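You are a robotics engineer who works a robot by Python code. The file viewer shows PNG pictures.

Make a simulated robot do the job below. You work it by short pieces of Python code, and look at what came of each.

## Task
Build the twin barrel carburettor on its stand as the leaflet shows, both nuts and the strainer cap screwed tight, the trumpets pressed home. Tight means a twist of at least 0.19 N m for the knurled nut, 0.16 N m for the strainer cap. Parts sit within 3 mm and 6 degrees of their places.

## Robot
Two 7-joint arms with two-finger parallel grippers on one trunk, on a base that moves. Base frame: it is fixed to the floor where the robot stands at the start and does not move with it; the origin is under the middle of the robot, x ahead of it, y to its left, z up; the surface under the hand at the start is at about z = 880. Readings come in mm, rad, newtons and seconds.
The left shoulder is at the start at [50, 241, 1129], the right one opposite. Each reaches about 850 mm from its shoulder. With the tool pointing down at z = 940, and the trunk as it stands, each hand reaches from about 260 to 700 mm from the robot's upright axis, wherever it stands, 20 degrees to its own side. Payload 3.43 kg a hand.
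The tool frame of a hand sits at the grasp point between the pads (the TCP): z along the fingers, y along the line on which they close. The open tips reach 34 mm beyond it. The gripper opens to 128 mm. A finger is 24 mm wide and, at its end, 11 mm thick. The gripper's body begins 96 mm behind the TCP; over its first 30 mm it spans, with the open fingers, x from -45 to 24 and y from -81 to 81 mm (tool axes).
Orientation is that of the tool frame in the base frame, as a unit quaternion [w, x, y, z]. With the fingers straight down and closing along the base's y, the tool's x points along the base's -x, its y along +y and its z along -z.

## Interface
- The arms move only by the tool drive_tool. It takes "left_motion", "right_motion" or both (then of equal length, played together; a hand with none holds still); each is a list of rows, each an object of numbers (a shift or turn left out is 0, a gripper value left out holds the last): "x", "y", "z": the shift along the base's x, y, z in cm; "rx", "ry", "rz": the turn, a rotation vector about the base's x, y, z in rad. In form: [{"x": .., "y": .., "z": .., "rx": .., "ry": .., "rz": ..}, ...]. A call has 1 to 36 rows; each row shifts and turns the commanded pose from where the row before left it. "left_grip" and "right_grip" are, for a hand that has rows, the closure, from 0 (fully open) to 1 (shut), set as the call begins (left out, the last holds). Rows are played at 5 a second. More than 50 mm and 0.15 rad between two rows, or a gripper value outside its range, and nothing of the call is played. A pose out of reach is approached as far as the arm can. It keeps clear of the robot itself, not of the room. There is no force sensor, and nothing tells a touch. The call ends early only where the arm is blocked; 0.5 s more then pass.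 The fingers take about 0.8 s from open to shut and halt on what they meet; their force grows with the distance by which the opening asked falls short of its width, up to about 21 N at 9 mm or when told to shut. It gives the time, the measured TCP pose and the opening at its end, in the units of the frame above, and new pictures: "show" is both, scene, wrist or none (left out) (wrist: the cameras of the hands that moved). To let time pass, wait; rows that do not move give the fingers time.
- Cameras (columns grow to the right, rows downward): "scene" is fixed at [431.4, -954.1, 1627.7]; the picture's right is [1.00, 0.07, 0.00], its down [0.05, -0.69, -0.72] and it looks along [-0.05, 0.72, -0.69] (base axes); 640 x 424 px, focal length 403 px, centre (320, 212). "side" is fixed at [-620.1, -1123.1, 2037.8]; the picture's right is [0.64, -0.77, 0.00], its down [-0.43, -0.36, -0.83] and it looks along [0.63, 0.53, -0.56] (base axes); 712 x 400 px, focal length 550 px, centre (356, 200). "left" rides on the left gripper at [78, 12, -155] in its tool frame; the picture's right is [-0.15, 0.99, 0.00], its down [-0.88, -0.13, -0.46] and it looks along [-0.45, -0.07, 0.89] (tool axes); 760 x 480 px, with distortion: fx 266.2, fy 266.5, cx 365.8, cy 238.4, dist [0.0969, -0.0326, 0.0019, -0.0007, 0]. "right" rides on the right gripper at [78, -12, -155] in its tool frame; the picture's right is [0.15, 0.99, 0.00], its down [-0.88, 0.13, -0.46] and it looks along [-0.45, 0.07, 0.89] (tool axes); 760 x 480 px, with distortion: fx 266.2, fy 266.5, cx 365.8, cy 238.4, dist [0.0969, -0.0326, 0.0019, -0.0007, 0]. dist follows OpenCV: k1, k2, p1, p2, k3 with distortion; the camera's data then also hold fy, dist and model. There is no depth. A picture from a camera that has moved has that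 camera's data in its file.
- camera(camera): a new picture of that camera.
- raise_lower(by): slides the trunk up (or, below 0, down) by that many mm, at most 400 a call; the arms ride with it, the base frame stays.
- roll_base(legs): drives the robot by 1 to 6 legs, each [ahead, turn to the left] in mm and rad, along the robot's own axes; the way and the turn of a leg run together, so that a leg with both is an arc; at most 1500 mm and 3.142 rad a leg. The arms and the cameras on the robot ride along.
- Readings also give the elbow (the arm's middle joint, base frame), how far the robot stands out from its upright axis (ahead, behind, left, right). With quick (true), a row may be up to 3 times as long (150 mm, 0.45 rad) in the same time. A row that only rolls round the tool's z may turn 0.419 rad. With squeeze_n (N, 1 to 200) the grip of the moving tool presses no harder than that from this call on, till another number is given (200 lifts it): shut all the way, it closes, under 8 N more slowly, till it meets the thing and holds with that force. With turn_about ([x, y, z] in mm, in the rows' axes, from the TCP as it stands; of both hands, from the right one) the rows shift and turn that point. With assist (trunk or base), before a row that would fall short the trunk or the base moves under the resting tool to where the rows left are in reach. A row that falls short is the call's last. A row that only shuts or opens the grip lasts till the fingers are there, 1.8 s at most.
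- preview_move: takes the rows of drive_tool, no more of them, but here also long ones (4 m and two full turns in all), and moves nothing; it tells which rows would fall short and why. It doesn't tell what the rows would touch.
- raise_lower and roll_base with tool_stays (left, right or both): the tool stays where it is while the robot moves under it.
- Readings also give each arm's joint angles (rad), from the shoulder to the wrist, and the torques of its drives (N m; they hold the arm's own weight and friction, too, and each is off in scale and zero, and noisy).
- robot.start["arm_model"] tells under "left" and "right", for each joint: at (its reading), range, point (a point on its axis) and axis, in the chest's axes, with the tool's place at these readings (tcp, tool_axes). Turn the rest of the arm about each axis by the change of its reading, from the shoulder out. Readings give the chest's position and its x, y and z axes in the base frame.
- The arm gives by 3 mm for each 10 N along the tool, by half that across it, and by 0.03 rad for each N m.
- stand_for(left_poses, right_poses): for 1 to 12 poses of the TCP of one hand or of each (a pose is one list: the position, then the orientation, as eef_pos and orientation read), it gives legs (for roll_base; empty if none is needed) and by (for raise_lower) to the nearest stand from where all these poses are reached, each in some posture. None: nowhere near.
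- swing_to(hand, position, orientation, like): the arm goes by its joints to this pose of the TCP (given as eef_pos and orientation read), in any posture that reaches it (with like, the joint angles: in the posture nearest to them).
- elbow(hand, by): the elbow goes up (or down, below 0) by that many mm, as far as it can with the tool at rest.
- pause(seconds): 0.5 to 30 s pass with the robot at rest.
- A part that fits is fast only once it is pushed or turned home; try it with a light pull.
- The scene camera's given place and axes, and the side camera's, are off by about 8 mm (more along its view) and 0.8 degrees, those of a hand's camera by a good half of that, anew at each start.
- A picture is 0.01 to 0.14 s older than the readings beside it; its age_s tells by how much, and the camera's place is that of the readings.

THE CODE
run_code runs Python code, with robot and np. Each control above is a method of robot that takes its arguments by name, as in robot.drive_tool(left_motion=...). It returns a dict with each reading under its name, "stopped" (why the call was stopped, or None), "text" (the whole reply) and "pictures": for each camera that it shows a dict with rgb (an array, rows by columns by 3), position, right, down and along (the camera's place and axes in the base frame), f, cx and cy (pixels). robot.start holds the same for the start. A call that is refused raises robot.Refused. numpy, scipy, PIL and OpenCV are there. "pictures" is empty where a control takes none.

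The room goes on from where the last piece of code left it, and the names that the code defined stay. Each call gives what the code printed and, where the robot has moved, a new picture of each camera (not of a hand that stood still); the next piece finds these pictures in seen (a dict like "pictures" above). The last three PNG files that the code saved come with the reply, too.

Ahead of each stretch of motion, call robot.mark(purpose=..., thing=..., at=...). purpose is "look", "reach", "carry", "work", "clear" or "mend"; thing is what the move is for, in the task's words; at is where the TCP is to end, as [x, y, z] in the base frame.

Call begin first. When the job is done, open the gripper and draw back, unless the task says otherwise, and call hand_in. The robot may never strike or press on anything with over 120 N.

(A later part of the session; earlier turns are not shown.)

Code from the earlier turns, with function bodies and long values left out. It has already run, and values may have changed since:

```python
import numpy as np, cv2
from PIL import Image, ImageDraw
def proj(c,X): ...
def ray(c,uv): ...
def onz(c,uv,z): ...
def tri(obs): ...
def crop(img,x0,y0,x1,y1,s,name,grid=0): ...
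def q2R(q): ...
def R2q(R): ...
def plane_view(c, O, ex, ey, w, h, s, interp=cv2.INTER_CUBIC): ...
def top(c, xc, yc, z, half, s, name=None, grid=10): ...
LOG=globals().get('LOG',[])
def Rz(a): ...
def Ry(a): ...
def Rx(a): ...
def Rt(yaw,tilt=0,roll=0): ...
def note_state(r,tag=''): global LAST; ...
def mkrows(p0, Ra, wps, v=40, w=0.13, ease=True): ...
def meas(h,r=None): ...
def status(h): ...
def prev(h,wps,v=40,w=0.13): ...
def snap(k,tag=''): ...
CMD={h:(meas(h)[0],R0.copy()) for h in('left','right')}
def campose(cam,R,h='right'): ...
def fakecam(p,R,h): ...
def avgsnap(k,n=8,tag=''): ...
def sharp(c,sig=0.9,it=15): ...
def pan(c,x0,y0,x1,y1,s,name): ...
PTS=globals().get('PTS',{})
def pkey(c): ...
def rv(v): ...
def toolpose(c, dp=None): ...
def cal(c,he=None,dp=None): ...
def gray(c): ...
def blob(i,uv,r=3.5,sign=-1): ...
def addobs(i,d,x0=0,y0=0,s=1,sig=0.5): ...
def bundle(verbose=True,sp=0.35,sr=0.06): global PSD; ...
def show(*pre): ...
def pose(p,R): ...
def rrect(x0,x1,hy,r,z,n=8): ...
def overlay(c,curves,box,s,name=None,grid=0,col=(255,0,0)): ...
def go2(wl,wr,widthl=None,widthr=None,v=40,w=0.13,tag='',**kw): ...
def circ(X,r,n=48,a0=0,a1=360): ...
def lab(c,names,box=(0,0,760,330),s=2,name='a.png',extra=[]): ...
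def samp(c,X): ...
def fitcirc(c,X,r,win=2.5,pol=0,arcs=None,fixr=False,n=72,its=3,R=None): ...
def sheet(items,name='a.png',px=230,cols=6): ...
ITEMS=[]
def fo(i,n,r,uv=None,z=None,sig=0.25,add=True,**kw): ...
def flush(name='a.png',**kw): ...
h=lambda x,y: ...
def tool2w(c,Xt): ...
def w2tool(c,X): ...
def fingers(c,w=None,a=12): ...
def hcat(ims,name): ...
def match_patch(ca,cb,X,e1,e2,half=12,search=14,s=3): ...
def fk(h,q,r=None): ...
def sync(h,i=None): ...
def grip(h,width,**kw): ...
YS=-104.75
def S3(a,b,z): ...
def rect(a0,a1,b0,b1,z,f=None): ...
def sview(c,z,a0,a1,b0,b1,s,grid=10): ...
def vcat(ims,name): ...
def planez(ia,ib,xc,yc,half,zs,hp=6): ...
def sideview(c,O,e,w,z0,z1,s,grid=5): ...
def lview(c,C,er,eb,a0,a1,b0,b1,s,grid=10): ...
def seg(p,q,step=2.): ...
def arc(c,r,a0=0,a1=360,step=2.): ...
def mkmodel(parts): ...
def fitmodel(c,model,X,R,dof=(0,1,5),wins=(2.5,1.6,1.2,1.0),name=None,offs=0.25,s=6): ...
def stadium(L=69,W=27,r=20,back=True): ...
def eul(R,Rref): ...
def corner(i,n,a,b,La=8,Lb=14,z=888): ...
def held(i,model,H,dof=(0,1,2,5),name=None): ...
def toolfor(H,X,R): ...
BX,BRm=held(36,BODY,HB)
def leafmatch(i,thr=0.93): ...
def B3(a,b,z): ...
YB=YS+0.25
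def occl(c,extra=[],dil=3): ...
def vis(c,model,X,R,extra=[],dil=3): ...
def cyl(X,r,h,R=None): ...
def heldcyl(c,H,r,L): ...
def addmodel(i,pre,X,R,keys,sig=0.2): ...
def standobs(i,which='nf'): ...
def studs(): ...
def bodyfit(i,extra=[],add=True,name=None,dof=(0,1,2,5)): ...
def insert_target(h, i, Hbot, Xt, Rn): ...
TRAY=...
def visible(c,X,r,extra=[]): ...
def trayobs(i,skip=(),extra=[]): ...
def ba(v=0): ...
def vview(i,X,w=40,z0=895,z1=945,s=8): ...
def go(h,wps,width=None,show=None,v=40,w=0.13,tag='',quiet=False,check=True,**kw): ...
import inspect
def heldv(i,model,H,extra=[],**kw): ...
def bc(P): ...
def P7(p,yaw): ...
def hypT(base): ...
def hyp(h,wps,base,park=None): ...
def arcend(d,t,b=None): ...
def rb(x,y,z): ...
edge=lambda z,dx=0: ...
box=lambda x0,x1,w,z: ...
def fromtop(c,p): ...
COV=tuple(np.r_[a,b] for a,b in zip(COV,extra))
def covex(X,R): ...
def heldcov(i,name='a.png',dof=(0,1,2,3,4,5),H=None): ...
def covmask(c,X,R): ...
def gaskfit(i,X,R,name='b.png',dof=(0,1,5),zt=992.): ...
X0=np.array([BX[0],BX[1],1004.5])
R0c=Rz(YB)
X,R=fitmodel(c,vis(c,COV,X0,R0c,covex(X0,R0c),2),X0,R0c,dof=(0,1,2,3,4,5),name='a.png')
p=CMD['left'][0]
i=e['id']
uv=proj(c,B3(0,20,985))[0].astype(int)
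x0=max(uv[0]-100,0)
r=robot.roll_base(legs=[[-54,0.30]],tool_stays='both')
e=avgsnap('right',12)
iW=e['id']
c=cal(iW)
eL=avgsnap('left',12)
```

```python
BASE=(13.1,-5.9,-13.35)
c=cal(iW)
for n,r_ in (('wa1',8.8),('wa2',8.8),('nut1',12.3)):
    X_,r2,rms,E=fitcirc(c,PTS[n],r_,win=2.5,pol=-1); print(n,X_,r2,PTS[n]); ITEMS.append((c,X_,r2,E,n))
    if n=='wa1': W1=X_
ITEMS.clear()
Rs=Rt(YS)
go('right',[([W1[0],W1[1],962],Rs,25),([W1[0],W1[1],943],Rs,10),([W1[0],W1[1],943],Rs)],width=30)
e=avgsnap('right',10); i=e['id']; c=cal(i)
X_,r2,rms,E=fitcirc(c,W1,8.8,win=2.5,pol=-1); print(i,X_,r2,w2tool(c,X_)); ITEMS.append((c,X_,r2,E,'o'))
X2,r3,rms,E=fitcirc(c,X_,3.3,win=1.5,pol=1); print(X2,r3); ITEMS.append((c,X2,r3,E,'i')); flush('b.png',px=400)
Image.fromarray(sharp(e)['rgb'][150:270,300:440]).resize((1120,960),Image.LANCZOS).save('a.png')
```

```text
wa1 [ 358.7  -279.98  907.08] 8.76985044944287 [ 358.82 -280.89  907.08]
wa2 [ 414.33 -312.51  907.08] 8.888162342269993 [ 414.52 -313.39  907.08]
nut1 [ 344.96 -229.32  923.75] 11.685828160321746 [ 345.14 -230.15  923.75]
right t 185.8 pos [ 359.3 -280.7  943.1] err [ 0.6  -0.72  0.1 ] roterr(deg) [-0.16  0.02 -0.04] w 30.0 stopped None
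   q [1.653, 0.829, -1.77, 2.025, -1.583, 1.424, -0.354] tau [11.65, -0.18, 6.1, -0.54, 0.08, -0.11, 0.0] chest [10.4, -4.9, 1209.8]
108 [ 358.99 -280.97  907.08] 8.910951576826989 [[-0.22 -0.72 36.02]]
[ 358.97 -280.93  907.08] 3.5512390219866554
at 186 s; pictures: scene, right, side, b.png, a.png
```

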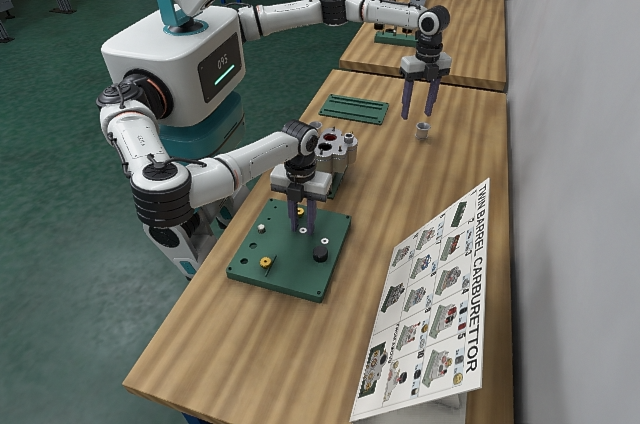

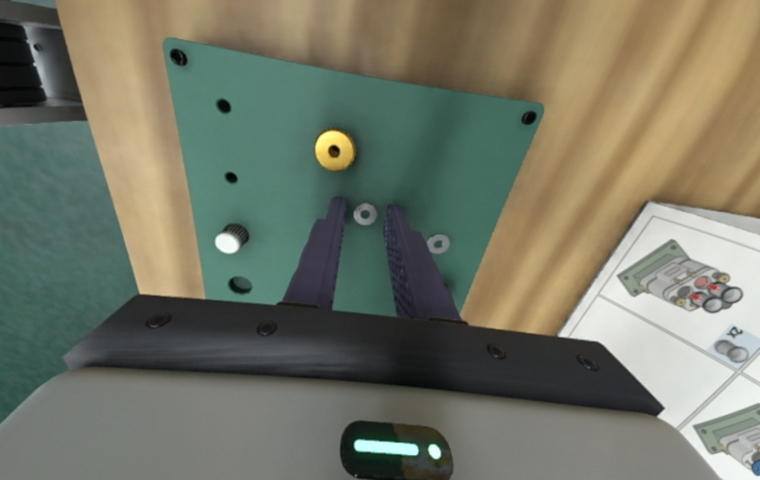

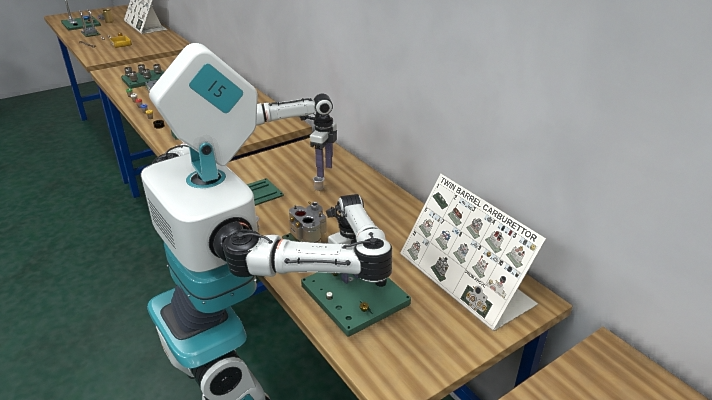

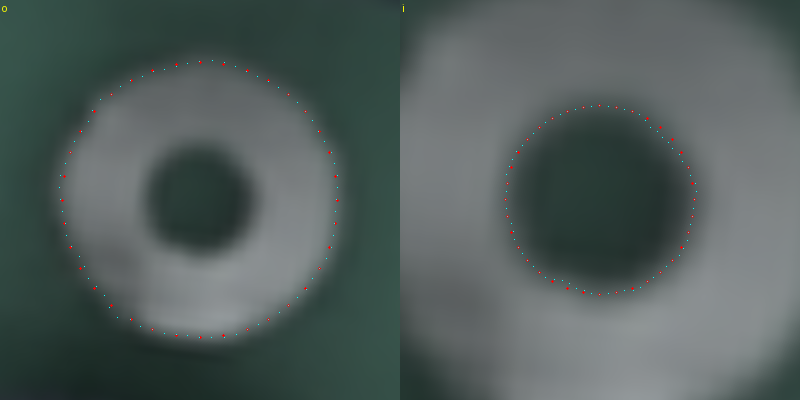

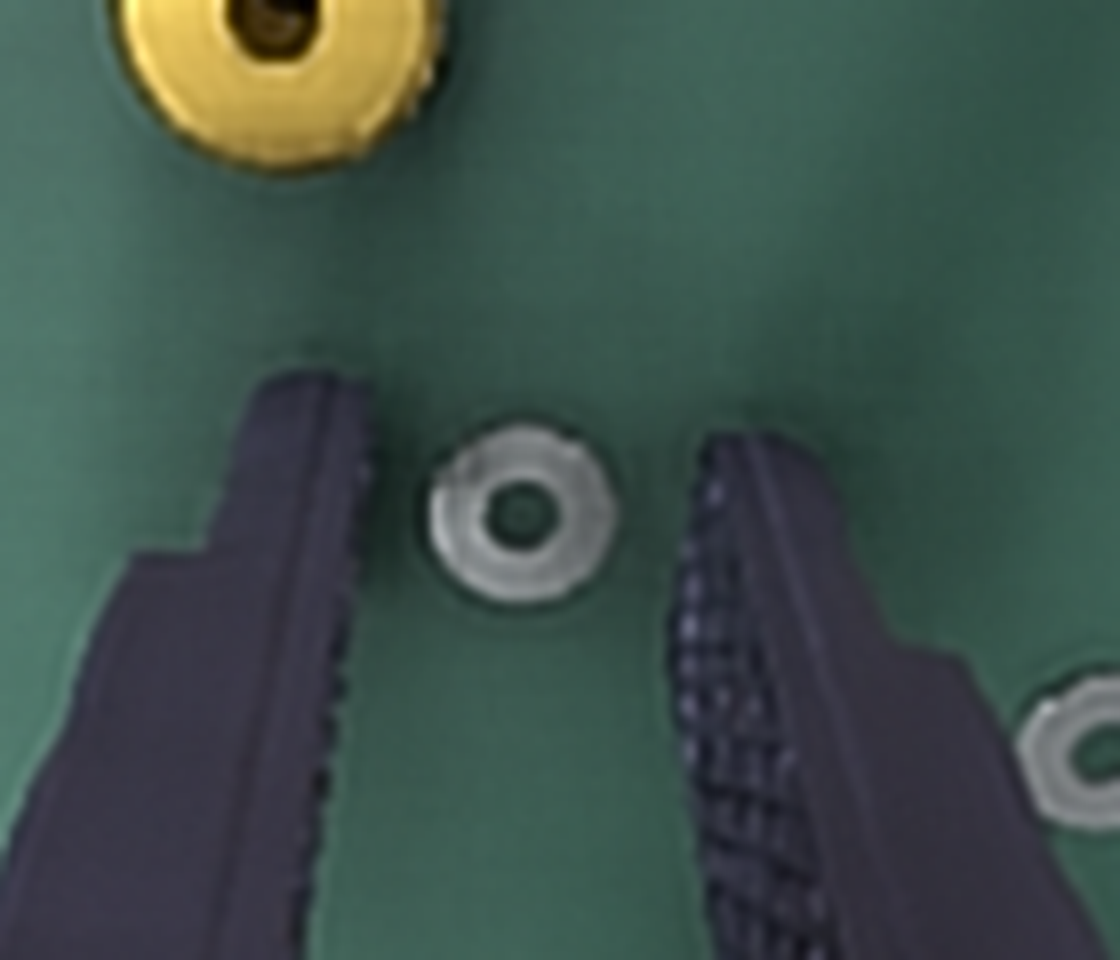

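```python
p=CMD['right'][0]
go('right',[(p+[0,0,-4.8],None,2.5),(p+[0,0,-4.8],None)])
e=avgsnap('right',6); i=e['id']; c=cal(i)
X_,r2,rms,E=fitcirc(c,W1,8.8,win=2.5,pol=-1); print(i,X_,r2,w2tool(c,X_))
```

```text
right t 186.5 pos [ 359.2 -281.1  939.9] err [ 0.5  -1.12  1.7 ] roterr(deg) [-0.09 -0.07 -0.04] w 30.0 stopped None
   q [1.648, 0.833, -1.773, 2.023, -1.59, 1.419, -0.358] tau [9.76, -0.98, 5.26, -0.56, 0.24, -0.32, -0.03] chest [9.9, -4.7, 1209.9]
109 [ 358.9  -280.4   907.08] 8.837408985882044 [[ 0.66 -1.01 32.81]]
at 187 s; pictures: scene, side
```

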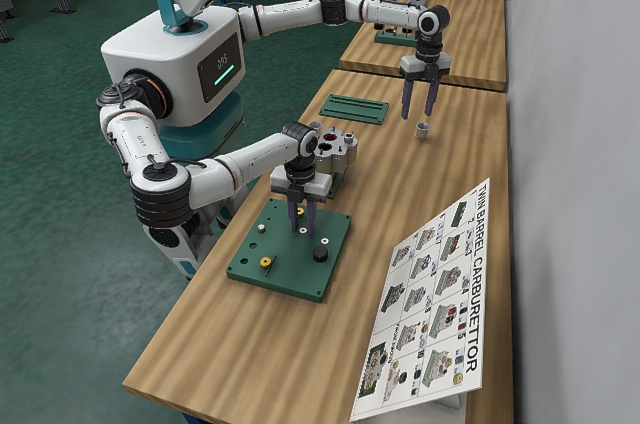

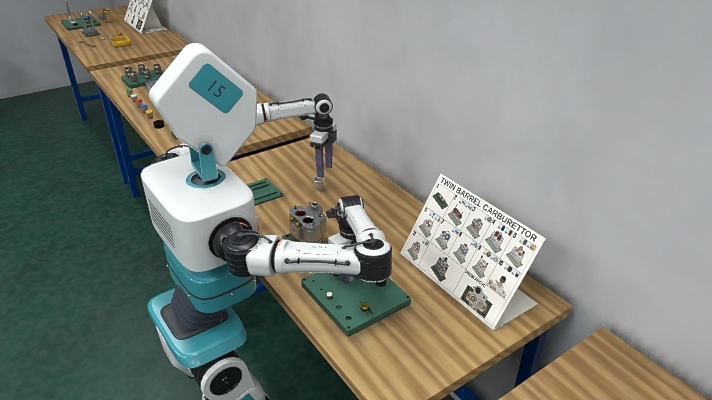

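```python
grip('right',0,squeeze_n=12)
robot.mark(purpose='carry',thing='washer',at=[float(x) for x in B3(-58,0,1041)])
p=CMD['right'][0]
go('right',[(p+[0,0,6],None,6),(p+[0,0,30],None,24)])
e=avgsnap('right',10); i=e['id']; c=cal(i)
def heldcirc(i,H,r,pol=-1,win=2.5,arcs=None,fixr=False,tag=''):
    c=cal(i); pt,Rt_=toolpose(LOG[i]); Rr=Rt_@np.diag([1,-1,-1.])
    X_,r2,rms,E=fitcirc(c,pt+Rt_@np.array(H,float),r,win=win,pol=pol,R=Rr,arcs=arcs,fixr=fixr); ITEMS.append((c,X_,r2,E,tag)); Hn=Rt_.T@(X_-pt); print('  held',tag,Hn,'r %.2f rms %.2f'%(r2,rms),'world',X_,'body',bc(X_)); return X_,Hn
X_,HW=heldcirc(i,[0.6,0,32.3],8.8,arcs=[(-50,50),(130,230)],tag='o'); X_,HW2=heldcirc(i,HW,3.5,pol=1,win=1.5,tag='i'); flush('b.png',px=400)
Image.fromarray(sharp(e)['rgb'][150:270,300:440]).resize((1120,960),Image.LANCZOS).save('a.png')
```

```text
right t 187.7 pos [ 359.  -280.8  939.9] err [ 0.3  -0.82  1.7 ] roterr(deg) [ 0.    0.   -0.04] w 16.3 stopped None
   q [1.646, 0.833, -1.772, 2.023, -1.588, 1.417, -0.358] tau [10.16, -0.45, 4.77, -0.67, -0.04, -0.23, 0.03] chest [10.0, -4.7, 1209.8]
right t 188.8 pos [ 358.  -279.4  967.1] err [-0.7   0.58 -1.1 ] roterr(deg) [ 0.    0.   -0.04] w 16.4 stopped None
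   q [1.691, 0.84, -1.733, 2.033, -1.529, 1.471, -0.358] tau [11.86, -0.69, 6.36, -0.76, 0.18, -0.02, -0.03] chest [10.3, -4.8, 1209.8]
  held o [-0.06 -0.1  32.3 ] r 9.00 rms 0.18 world [ 357.97 -279.41  934.8 ] body [246.69  12.22 934.8 ]
  held i [-0.51 -0.23 32.3 ] r 3.56 rms 0.14 world [ 357.73 -279.81  934.8 ] body [247.14  12.09 934.8 ]
at 189 s; pictures: scene, right, side, b.png, a.png
```

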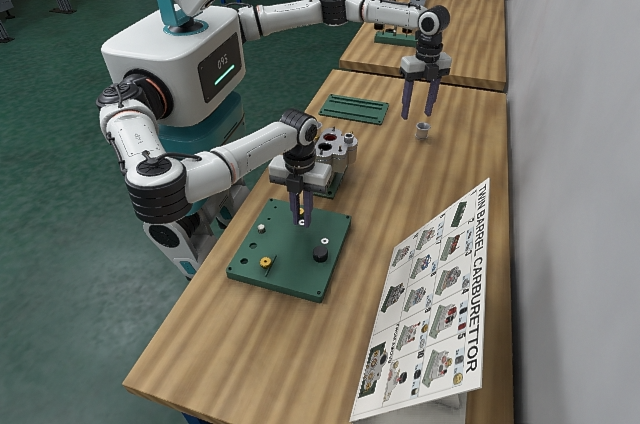

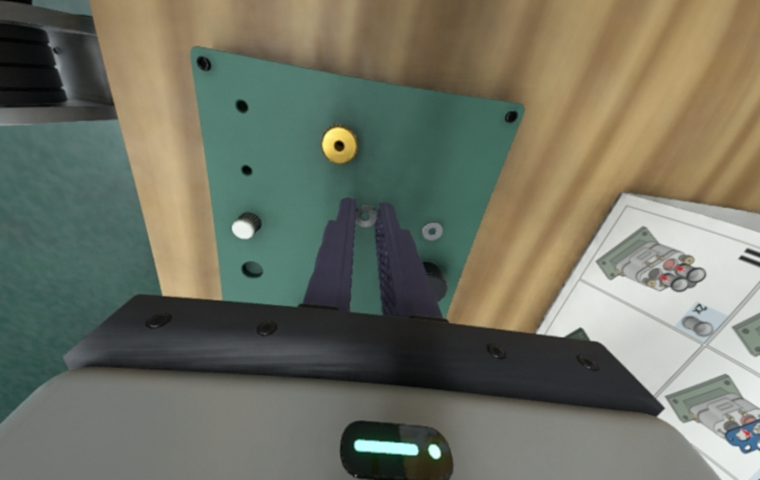

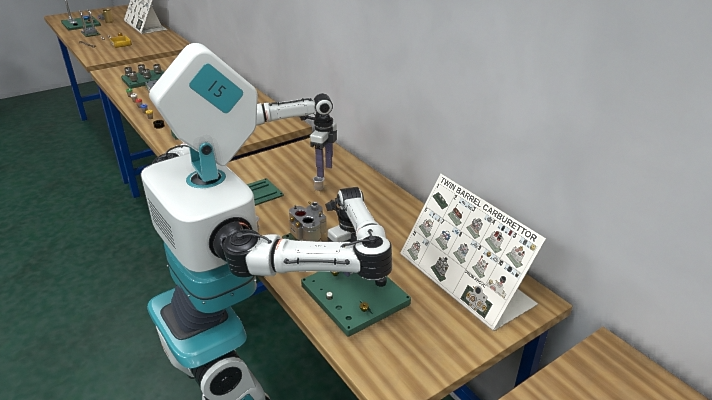

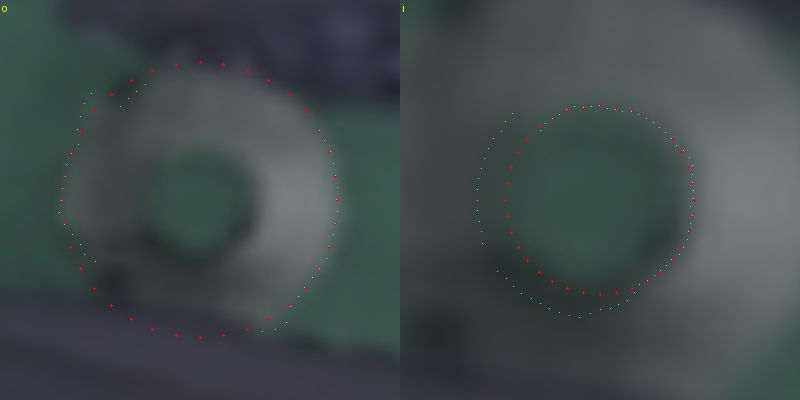

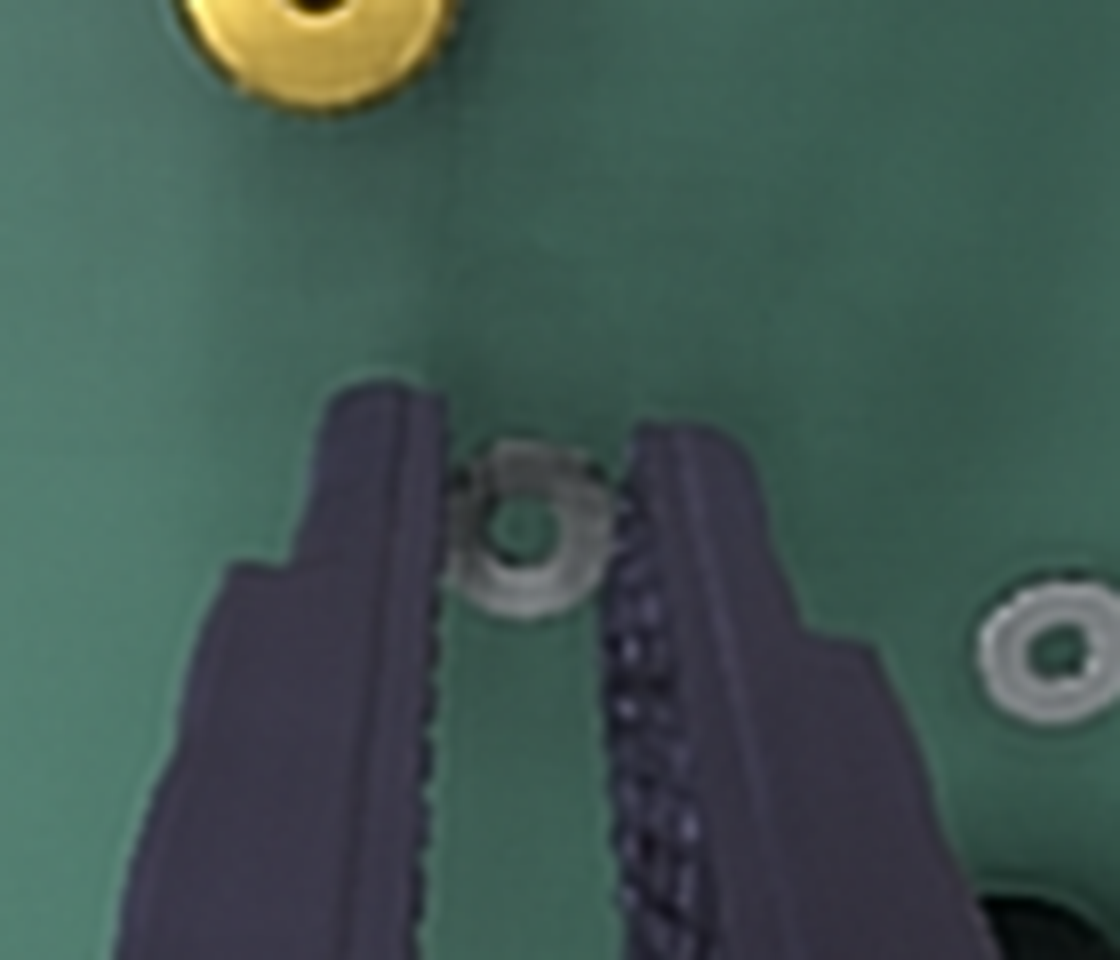

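```python
HW=np.array([-0.1,-0.1,32.3])
SR=B3(58,0,1017.5); SL=B3(-58,0,1017.5); print(SR,SL)
pa=SR+[0,0,39]
go('right',[([366,-240,1030],Rs,40),([386,-140,1066],Rs,40),(pa+[-1,-6,5],Rs,25),(pa,Rs,8),(pa,Rs)])
e=avgsnap('right',10); i=e['id']; c=cal(i); print(i)
X0=np.array([BX[0],BX[1],1005.3]); R0c=Rz(YB)
def covfit(i,extra=[],name='a.png',dof=(0,1,5),M=None):
    c=cal(i); X0=np.array([BX[0],BX[1],ZC]); R0c=Rz(YB); M=M or COV
    X,R=fitmodel(c,vis(c,M,X0,R0c,covex(X0,R0c)+extra+[cyl(B3(a,b,1018),3.5,13) for a,b in((58,0),(-58,0),(29,44))]+[cyl(B3(a,-35,1005),6.5,13) for a in(-18,18)],2),X0,R0c,dof=dof,name=name); print('  cover',bc(X),eul(R,Rz(YB))); return X,R
ZC=1005.0
X,R=covfit(i,[heldcyl(c,HW,9.5,2)],dof=(0,1,2,5))
X_,Hn=heldcirc(i,HW,8.9,arcs=[(-50,50),(130,230)],pol=0,win=1.5,tag='o'); flush('b.png',px=400)
Image.fromarray(sharp(e)['rgb'][150:270,300:440]).resize((1120,960),Image.LANCZOS).save('c.png')
```

```text
[ 394.44  -93.89 1017.5 ] [ 423.48   18.41 1017.5 ]
right t 190.7 pos [ 394.   -94.6 1056. ] err [-0.44 -0.71 -0.5 ] roterr(deg) [ 0.    0.   -0.04] w 16.4 stopped None
   q [1.843, 0.243, -1.609, 1.719, -1.306, 1.559, -0.075] tau [12.6, 1.76, 6.4, -1.85, 0.06, -0.15, 0.0] chest [10.3, -4.9, 1209.9]
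111
   fit med 0.15 px, ok 173/173, off [-0.16 -0.82  0.08]
  cover [   0.41   -0.17 1004.25] [0.   0.   0.25]
  held o [-0.09 -0.24 32.3 ] r 8.99 rms 0.16 world [ 393.77  -94.61 1023.7 ] body [  58.86   -0.21 1023.7 ]
at 191 s; pictures: scene, right, side, a.png, b.png, c.png
```

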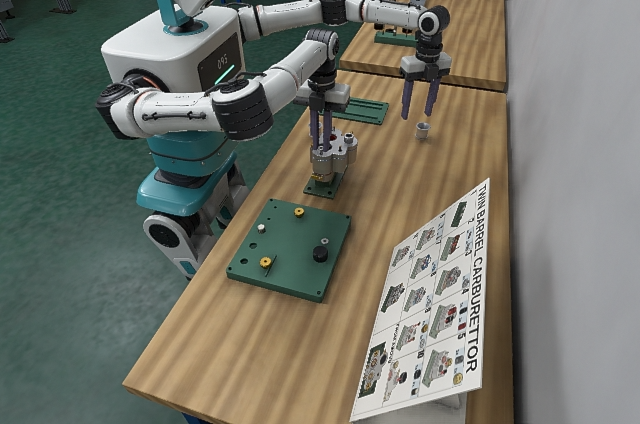

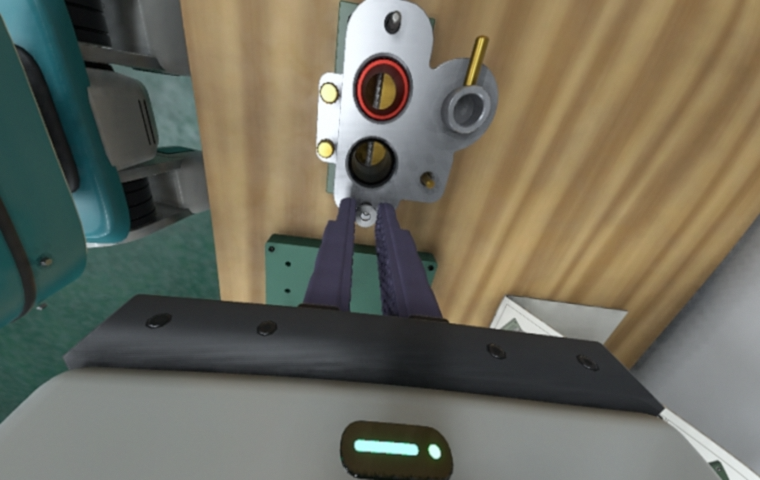

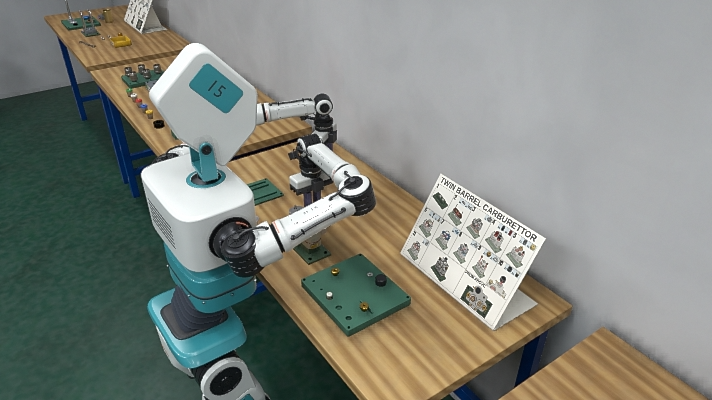

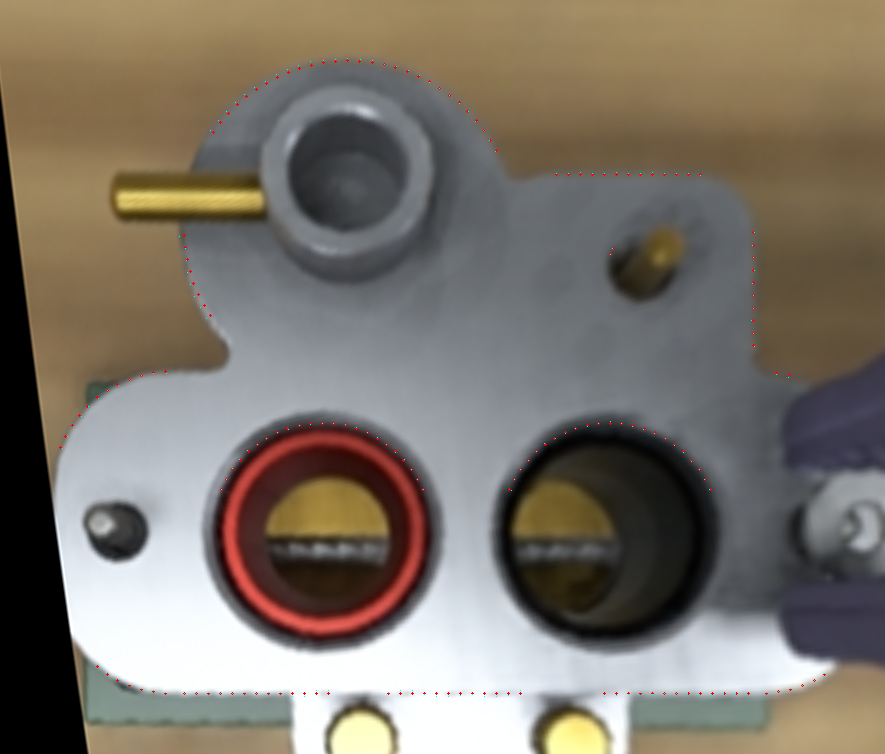

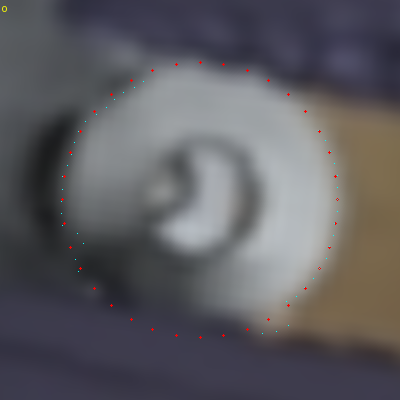

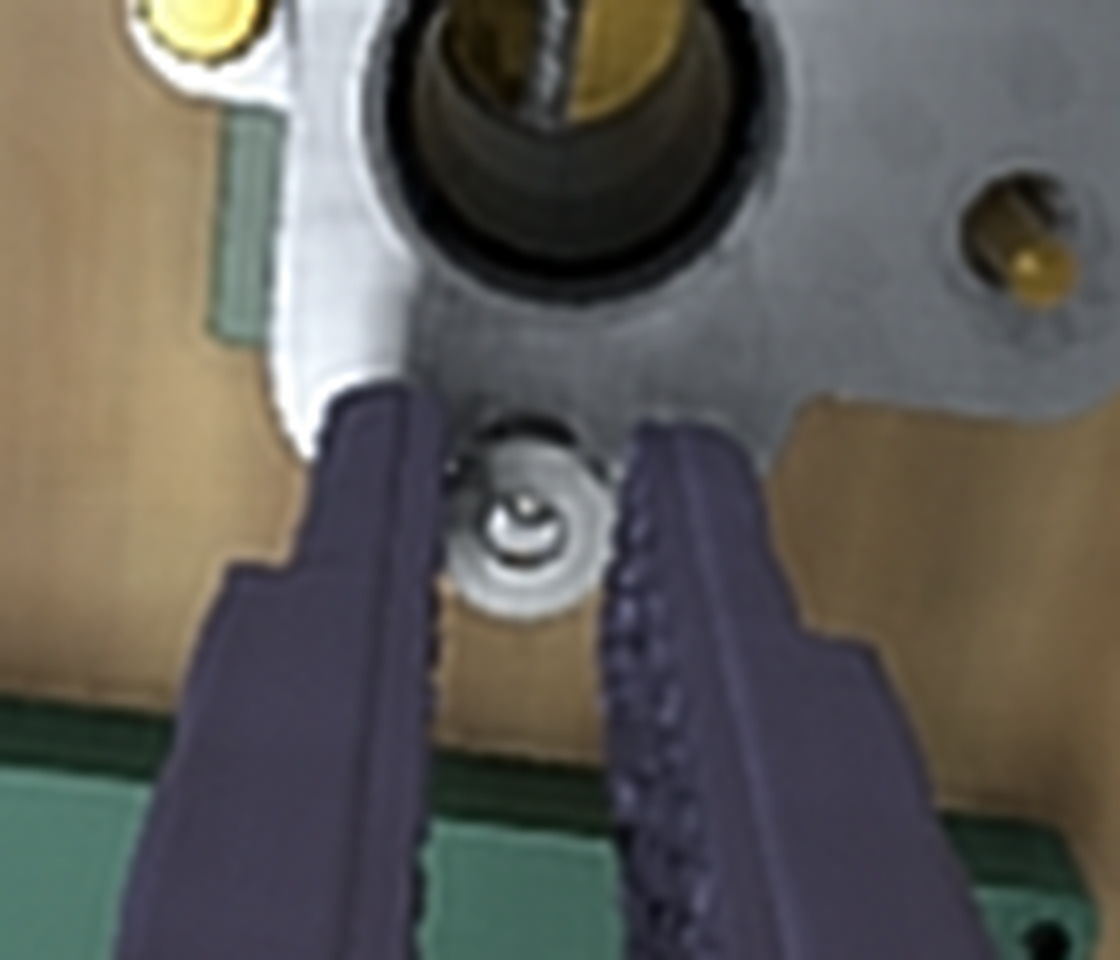

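```python
p=CMD['right'][0]
go('right',[(p+[0,0,-3],None,3),(p+[0,0,-9],None,3),(p+[0,0,-16],None,4),(p+[0,0,-16],None)])
e=avgsnap('right',8); i=e['id']; c=cal(i); print(i)
X,R=covfit(i,[heldcyl(c,HW,9.5,2)],dof=(0,1,2,5),name=None)
X_,Hn=heldcirc(i,HW,8.9,arcs=[(-50,50),(130,230)],pol=0,win=1.5,tag='o'); ITEMS.clear()
Image.fromarray(sharp(e)['rgb'][150:270,300:440]).resize((1120,960),Image.LANCZOS).save('c.png')
```

```text
right t 192.0 pos [ 395.5  -94.9 1041.2] err [ 1.06 -1.01  0.7 ] roterr(deg) [ 0.21 -0.27  0.05] w 16.4 stopped None
   q [1.819, 0.248, -1.628, 1.735, -1.333, 1.532, -0.066] tau [12.08, 1.07, 5.17, -1.43, 0.28, 0.66, 0.0] chest [10.6, -4.5, 1209.9]
112
   fit med 0.13 px, ok 163/163, off [-0.1  -0.92 -0.03]
  cover [   0.52    0.97 1003.96] [0.   0.   0.21]
  held o [-0.35 -0.32 32.3 ] r 8.78 rms 0.20 world [ 395.18  -95.05 1008.9 ] body [  58.93    1.26 1008.9 ]
at 192 s; pictures: scene, right, side, c.png
```

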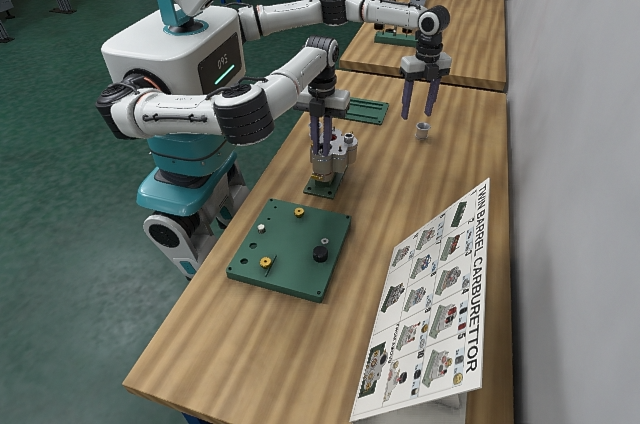

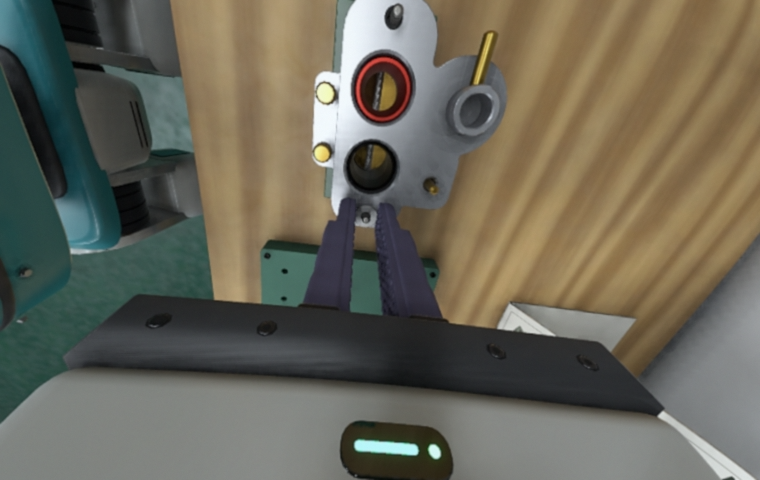

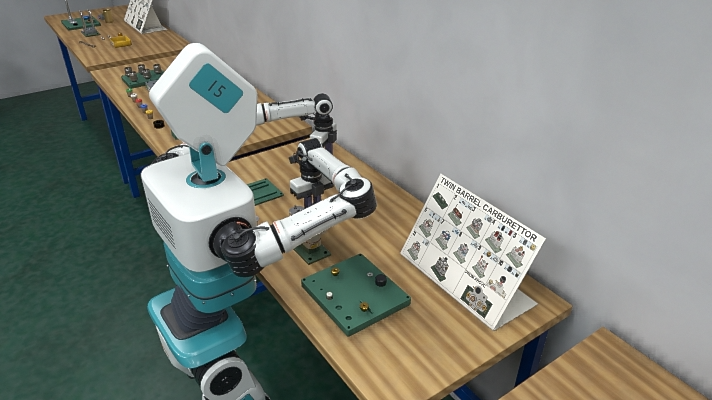

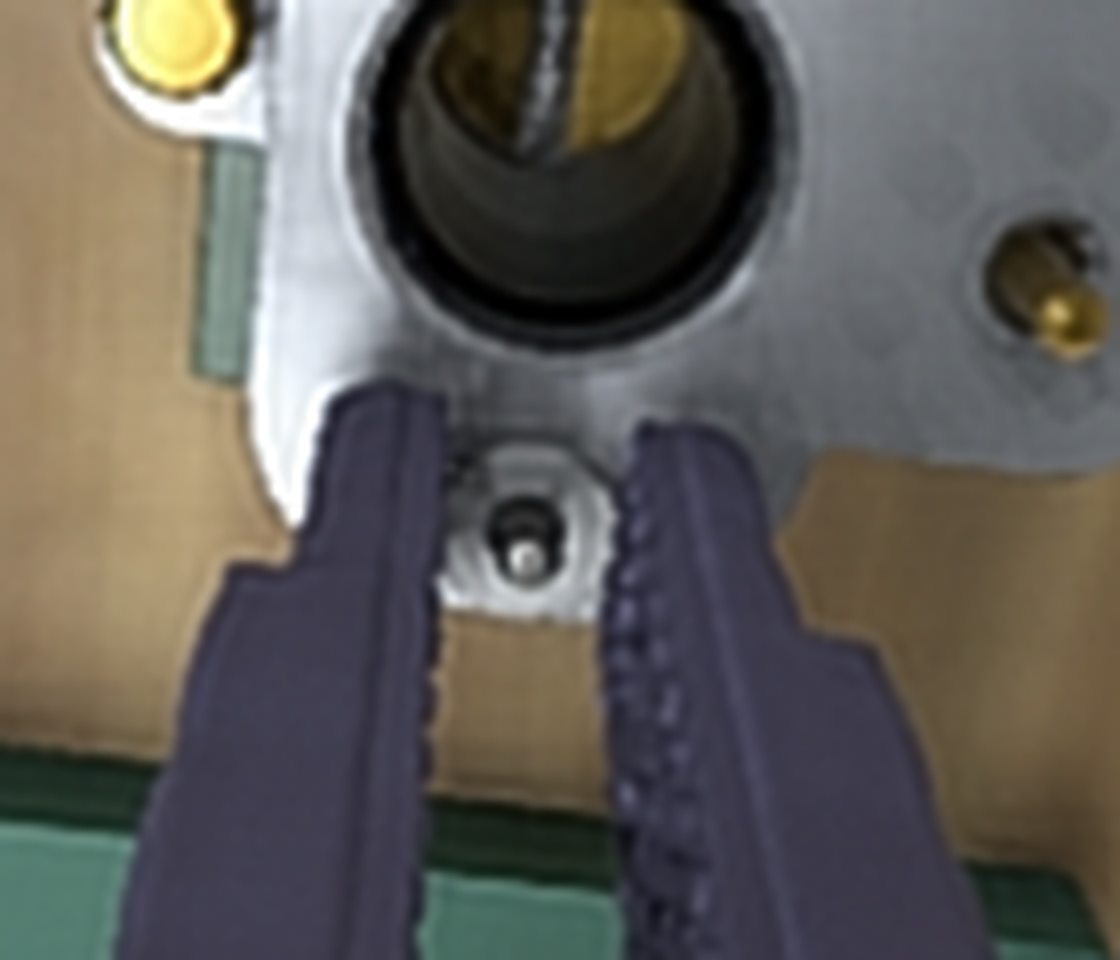

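```python
robot.mark(purpose='clear',thing='washer',at=[394.4,-94.,1062.])
grip('right',30)
p=CMD['right'][0]
go('right',[(p+[0,0,22],None,22)],quiet=True)
e=avgsnap('right',6); Image.fromarray(sharp(e)['rgb'][150:270,300:440]).resize((840,720),Image.LANCZOS).save('c.png')
robot.mark(purpose='reach',thing='washer',at=[414.4,-312.7,939.5])
W2=np.array([414.4,-312.7,907.1])
go('right',[([400,-160,1062],Rs,40),([411,-280,1005],Rs,40),([W2[0],W2[1],965],Rs,30),([W2[0],W2[1],943],Rs,11),([W2[0],W2[1],943],Rs)])
e=avgsnap('right',8); i=e['id']; c=cal(i)
X_,r2,rms,E=fitcirc(c,W2,8.8,win=2.5,pol=-1); print(i,X_,r2,w2tool(c,X_))
eL=avgsnap('left',10); overlay(sharp(eL),[],(8,240,168,390),7,'a.png',10)
```

```text
right t 192.8 pos [ 394.   -94.2 1039.7] err [-0.44 -0.31 -0.8 ] roterr(deg) [ 0.21 -0.27 -0.04] w 30.5 stopped None
   q [1.817, 0.253, -1.628, 1.742, -1.335, 1.531, -0.065] tau [13.13, 0.69, 6.5, -2.12, 0.19, 0.02, -0.08] chest [10.3, -4.8, 1209.8]
right t 195.8 pos [ 414.9 -313.6  943.1] err [ 0.5 -0.9  0.1] roterr(deg) [-0.02 -0.16  0.05] w 30.5 stopped None
   q [1.628, 0.785, -1.745, 1.777, -1.56, 1.431, -0.557] tau [12.93, -0.33, 6.57, -0.67, 0.06, -0.12, 0.03] chest [9.6, -2.8, 1210.1]
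114 [ 414.82 -312.37  907.1 ] 8.825072247386247 [[ 1.26 -0.9  35.99]]
at 196 s; pictures: scene, right, side, c.png, a.png
```

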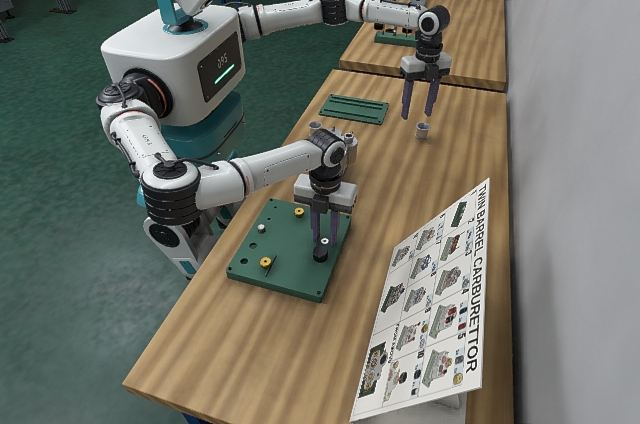

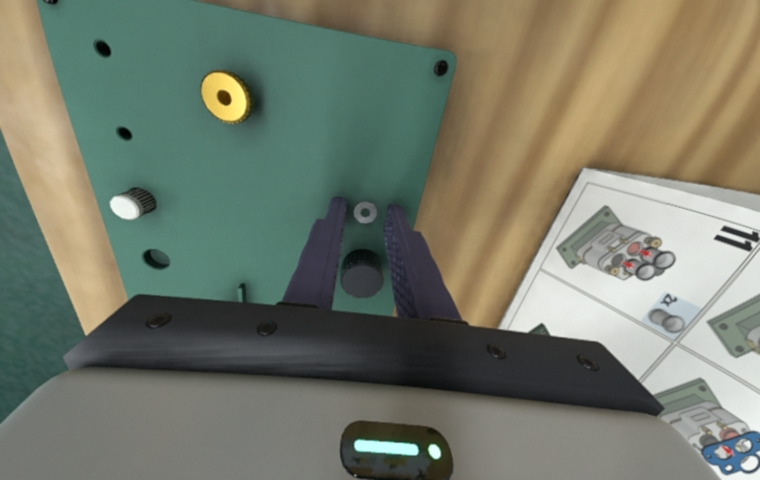

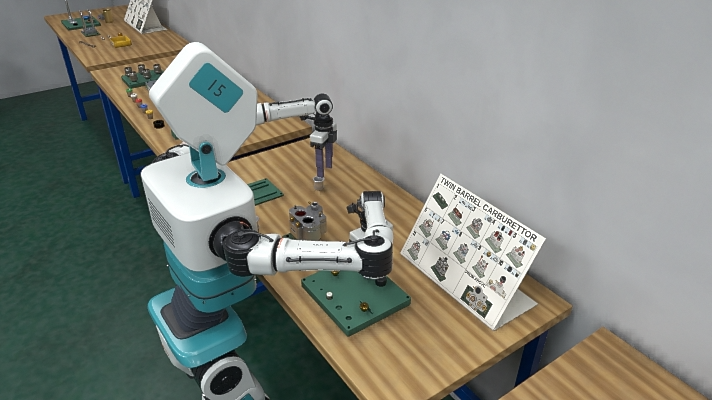

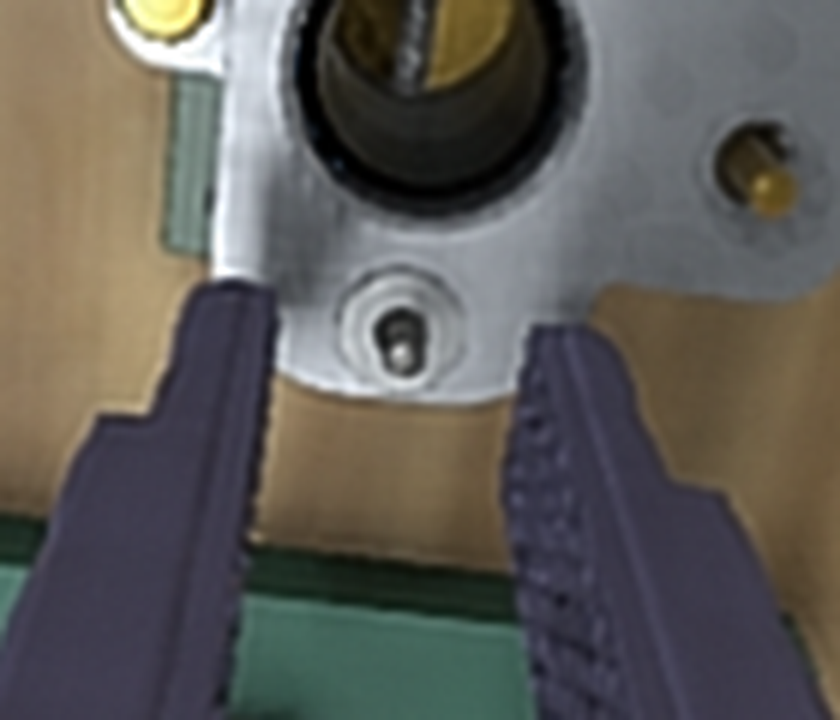

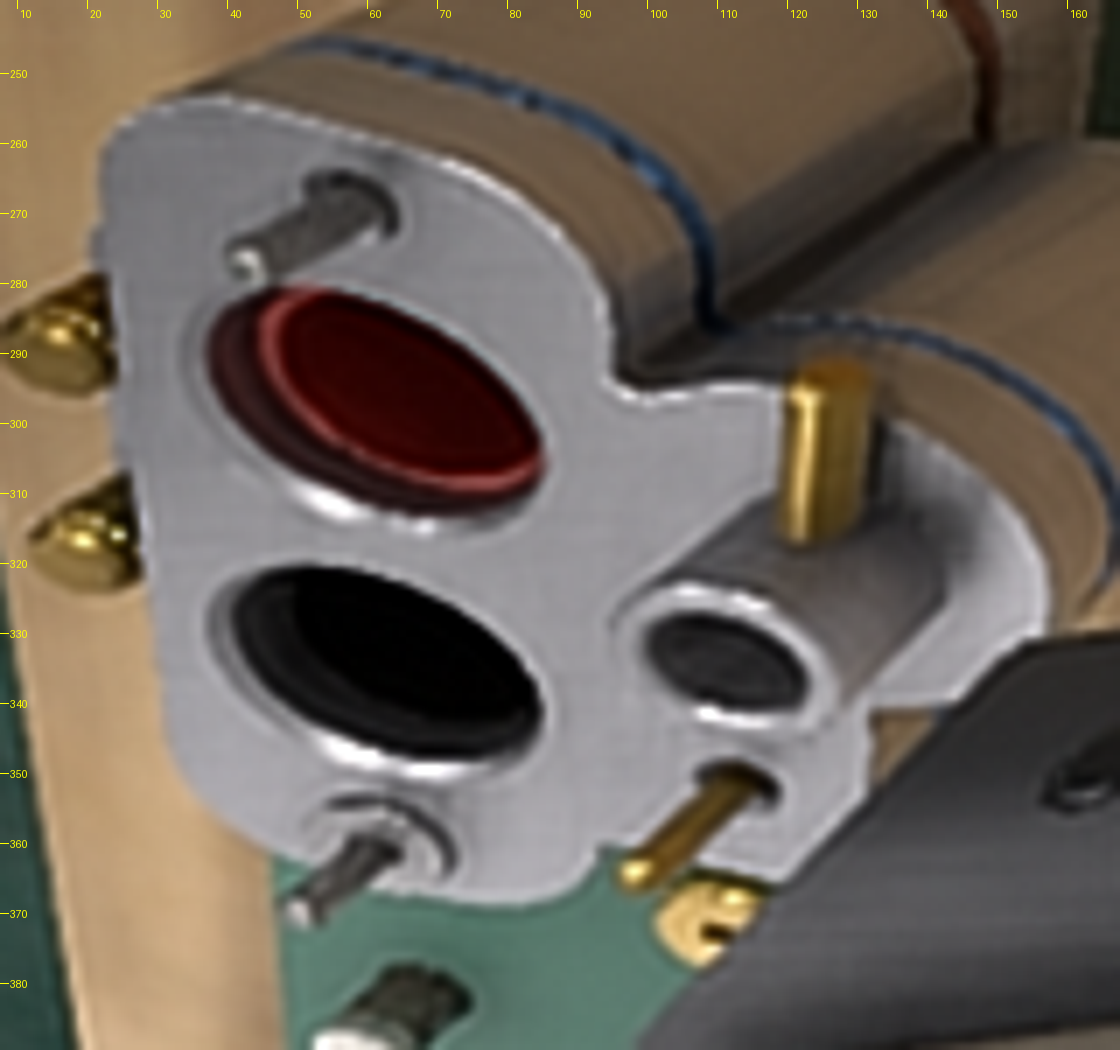

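```python
p=CMD['right'][0]+[0,0.5,0]
go('right',[(p+[0,0,-4.6],None,2.5),(p+[0,0,-4.6],None)])
grip('right',0,squeeze_n=12)
robot.mark(purpose='carry',thing='washer',at=[float(x) for x in B3(-58,0,1040)])
p=CMD['right'][0]
go('right',[(p+[0,0,6],None,6),(p+[0,0,30],None,24)])
e=avgsnap('right',10); i=e['id']; c=cal(i)
X_,HW=heldcirc(i,[0.6,0,32.3],8.8,arcs=[(-50,50),(130,230)],tag='o'); X_,HW2=heldcirc(i,HW,3.5,pol=1,win=1.5,tag='i'); flush('b.png',px=300)
```

```text
right t 196.5 pos [ 414.7 -313.   939.8] err [ 0.3 -0.8  1.4] roterr(deg) [-0.18 -0.14  0.05] w 30.4 stopped None
   q [1.621, 0.782, -1.747, 1.777, -1.567, 1.424, -0.553] tau [11.38, -0.72, 5.68, -0.82, 0.24, -0.23, -0.05] chest [9.4, -2.7, 1210.2]
right t 197.7 pos [ 414.3 -312.7  939.7] err [-0.1 -0.5  1.3] roterr(deg) [-0.07  0.09  0.21] w 16.3 stopped None
   q [1.621, 0.782, -1.747, 1.775, -1.564, 1.426, -0.555] tau [11.9, 0.14, 5.77, -0.27, 0.02, -0.15, 0.0] chest [9.4, -2.6, 1210.1]
right t 198.6 pos [ 414.9 -313.4  968.8] err [ 0.5 -1.2  0.4] roterr(deg) [-0.09 -0.07  0.21] w 16.1 stopped None
   q [1.696, 0.784, -1.744, 1.782, -1.503, 1.468, -0.559] tau [12.49, -0.74, 6.54, -1.28, 0.2, -0.04, -0.09] chest [10.0, -4.1, 1208.5]
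  held o [ 1.2   0.03 32.3 ] r 9.09 rms 0.17 world [ 415.37 -312.3   936.5 ] body [263.88  76.1  936.5 ]
  held i [ 1.18 -0.34 32.3 ] r 3.77 rms 0.13 world [ 415.   -312.23  936.5 ] body [263.91  75.72 936.5 ]
at 199 s; pictures: scene, right, side, b.png
```

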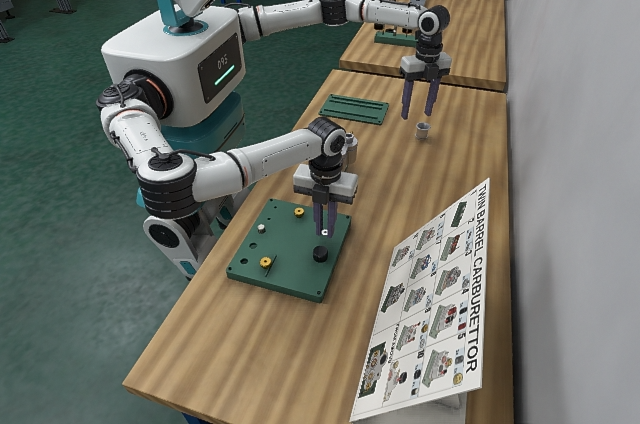

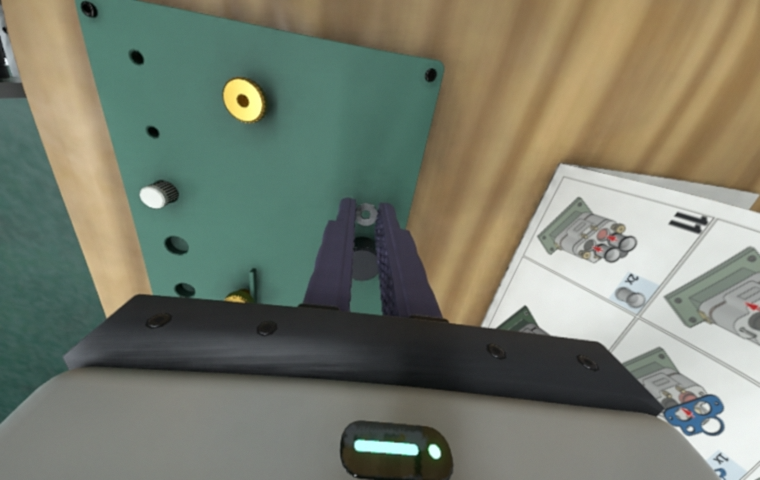

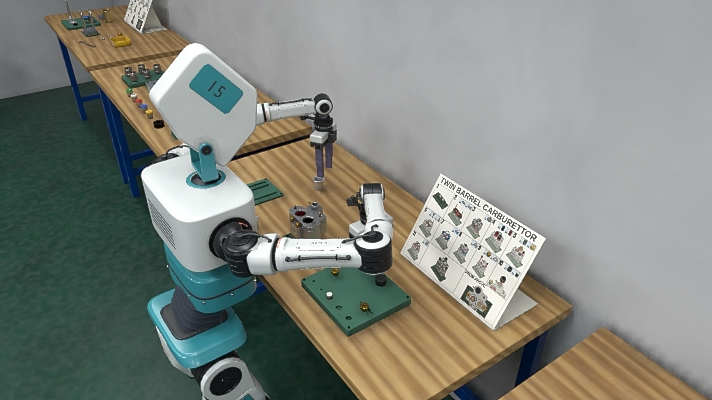

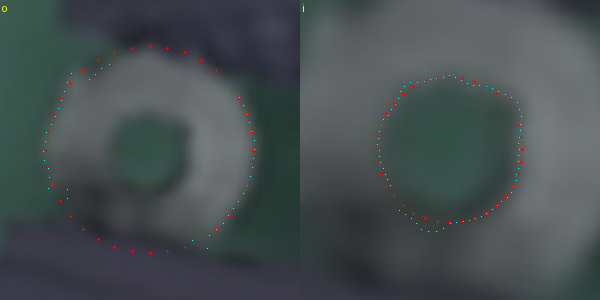

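```python
HW=np.array([1.2,-0.1,32.3])
SL=B3(-57.7,0.2,1017.5); pa=SL+[0,0,38.5]-Rs@[HW[0],HW[1],0]
go('right',[([410,-260,1030],Rs,40),([402,-150,1072],Rs,40),([416,-15,1070],Rs,38),(pa+[-1,-5,5],Rs,20),(pa,Rs,7),(pa,Rs)])
e=avgsnap('right',10); i=e['id']; c=cal(i); print(i)
X,R=covfit(i,[heldcyl(c,HW,9.5,2)],dof=(0,1,5))
X_,Hn=heldcirc(i,HW,8.9,arcs=[(-50,50),(130,230)],pol=0,win=1.5,tag='o'); flush('b.png',px=500)
Image.fromarray(sharp(e)['rgb'][170:290,300:440]).resize((1120,960),Image.LANCZOS).save('c.png')
```

```text
right t 201.9 pos [ 424.6   15.8 1056.3] err [ 1.21 -1.09  0.3 ] roterr(deg) [ 0.07 -0.09 -0.04] w 16.1 stopped None
   q [1.826, -0.131, -1.599, 1.326, -1.312, 1.574, -0.091] tau [12.75, 2.21, 6.13, -1.95, 0.06, -0.15, 0.01] chest [10.0, -4.6, 1209.3]
117
   fit med 0.17 px, ok 79/79, off [-0.45 -1.29]
  cover [   0.31   -0.44 1005.  ] [0.  0.  0.5]
  held o [ 0.88  0.01 32.3 ] r 8.83 rms 0.16 world [ 424.96   16.53 1024.  ] body [ -56.56    1.65 1024.  ]
at 202 s; pictures: scene, right, side, a.png, b.png, c.png
```

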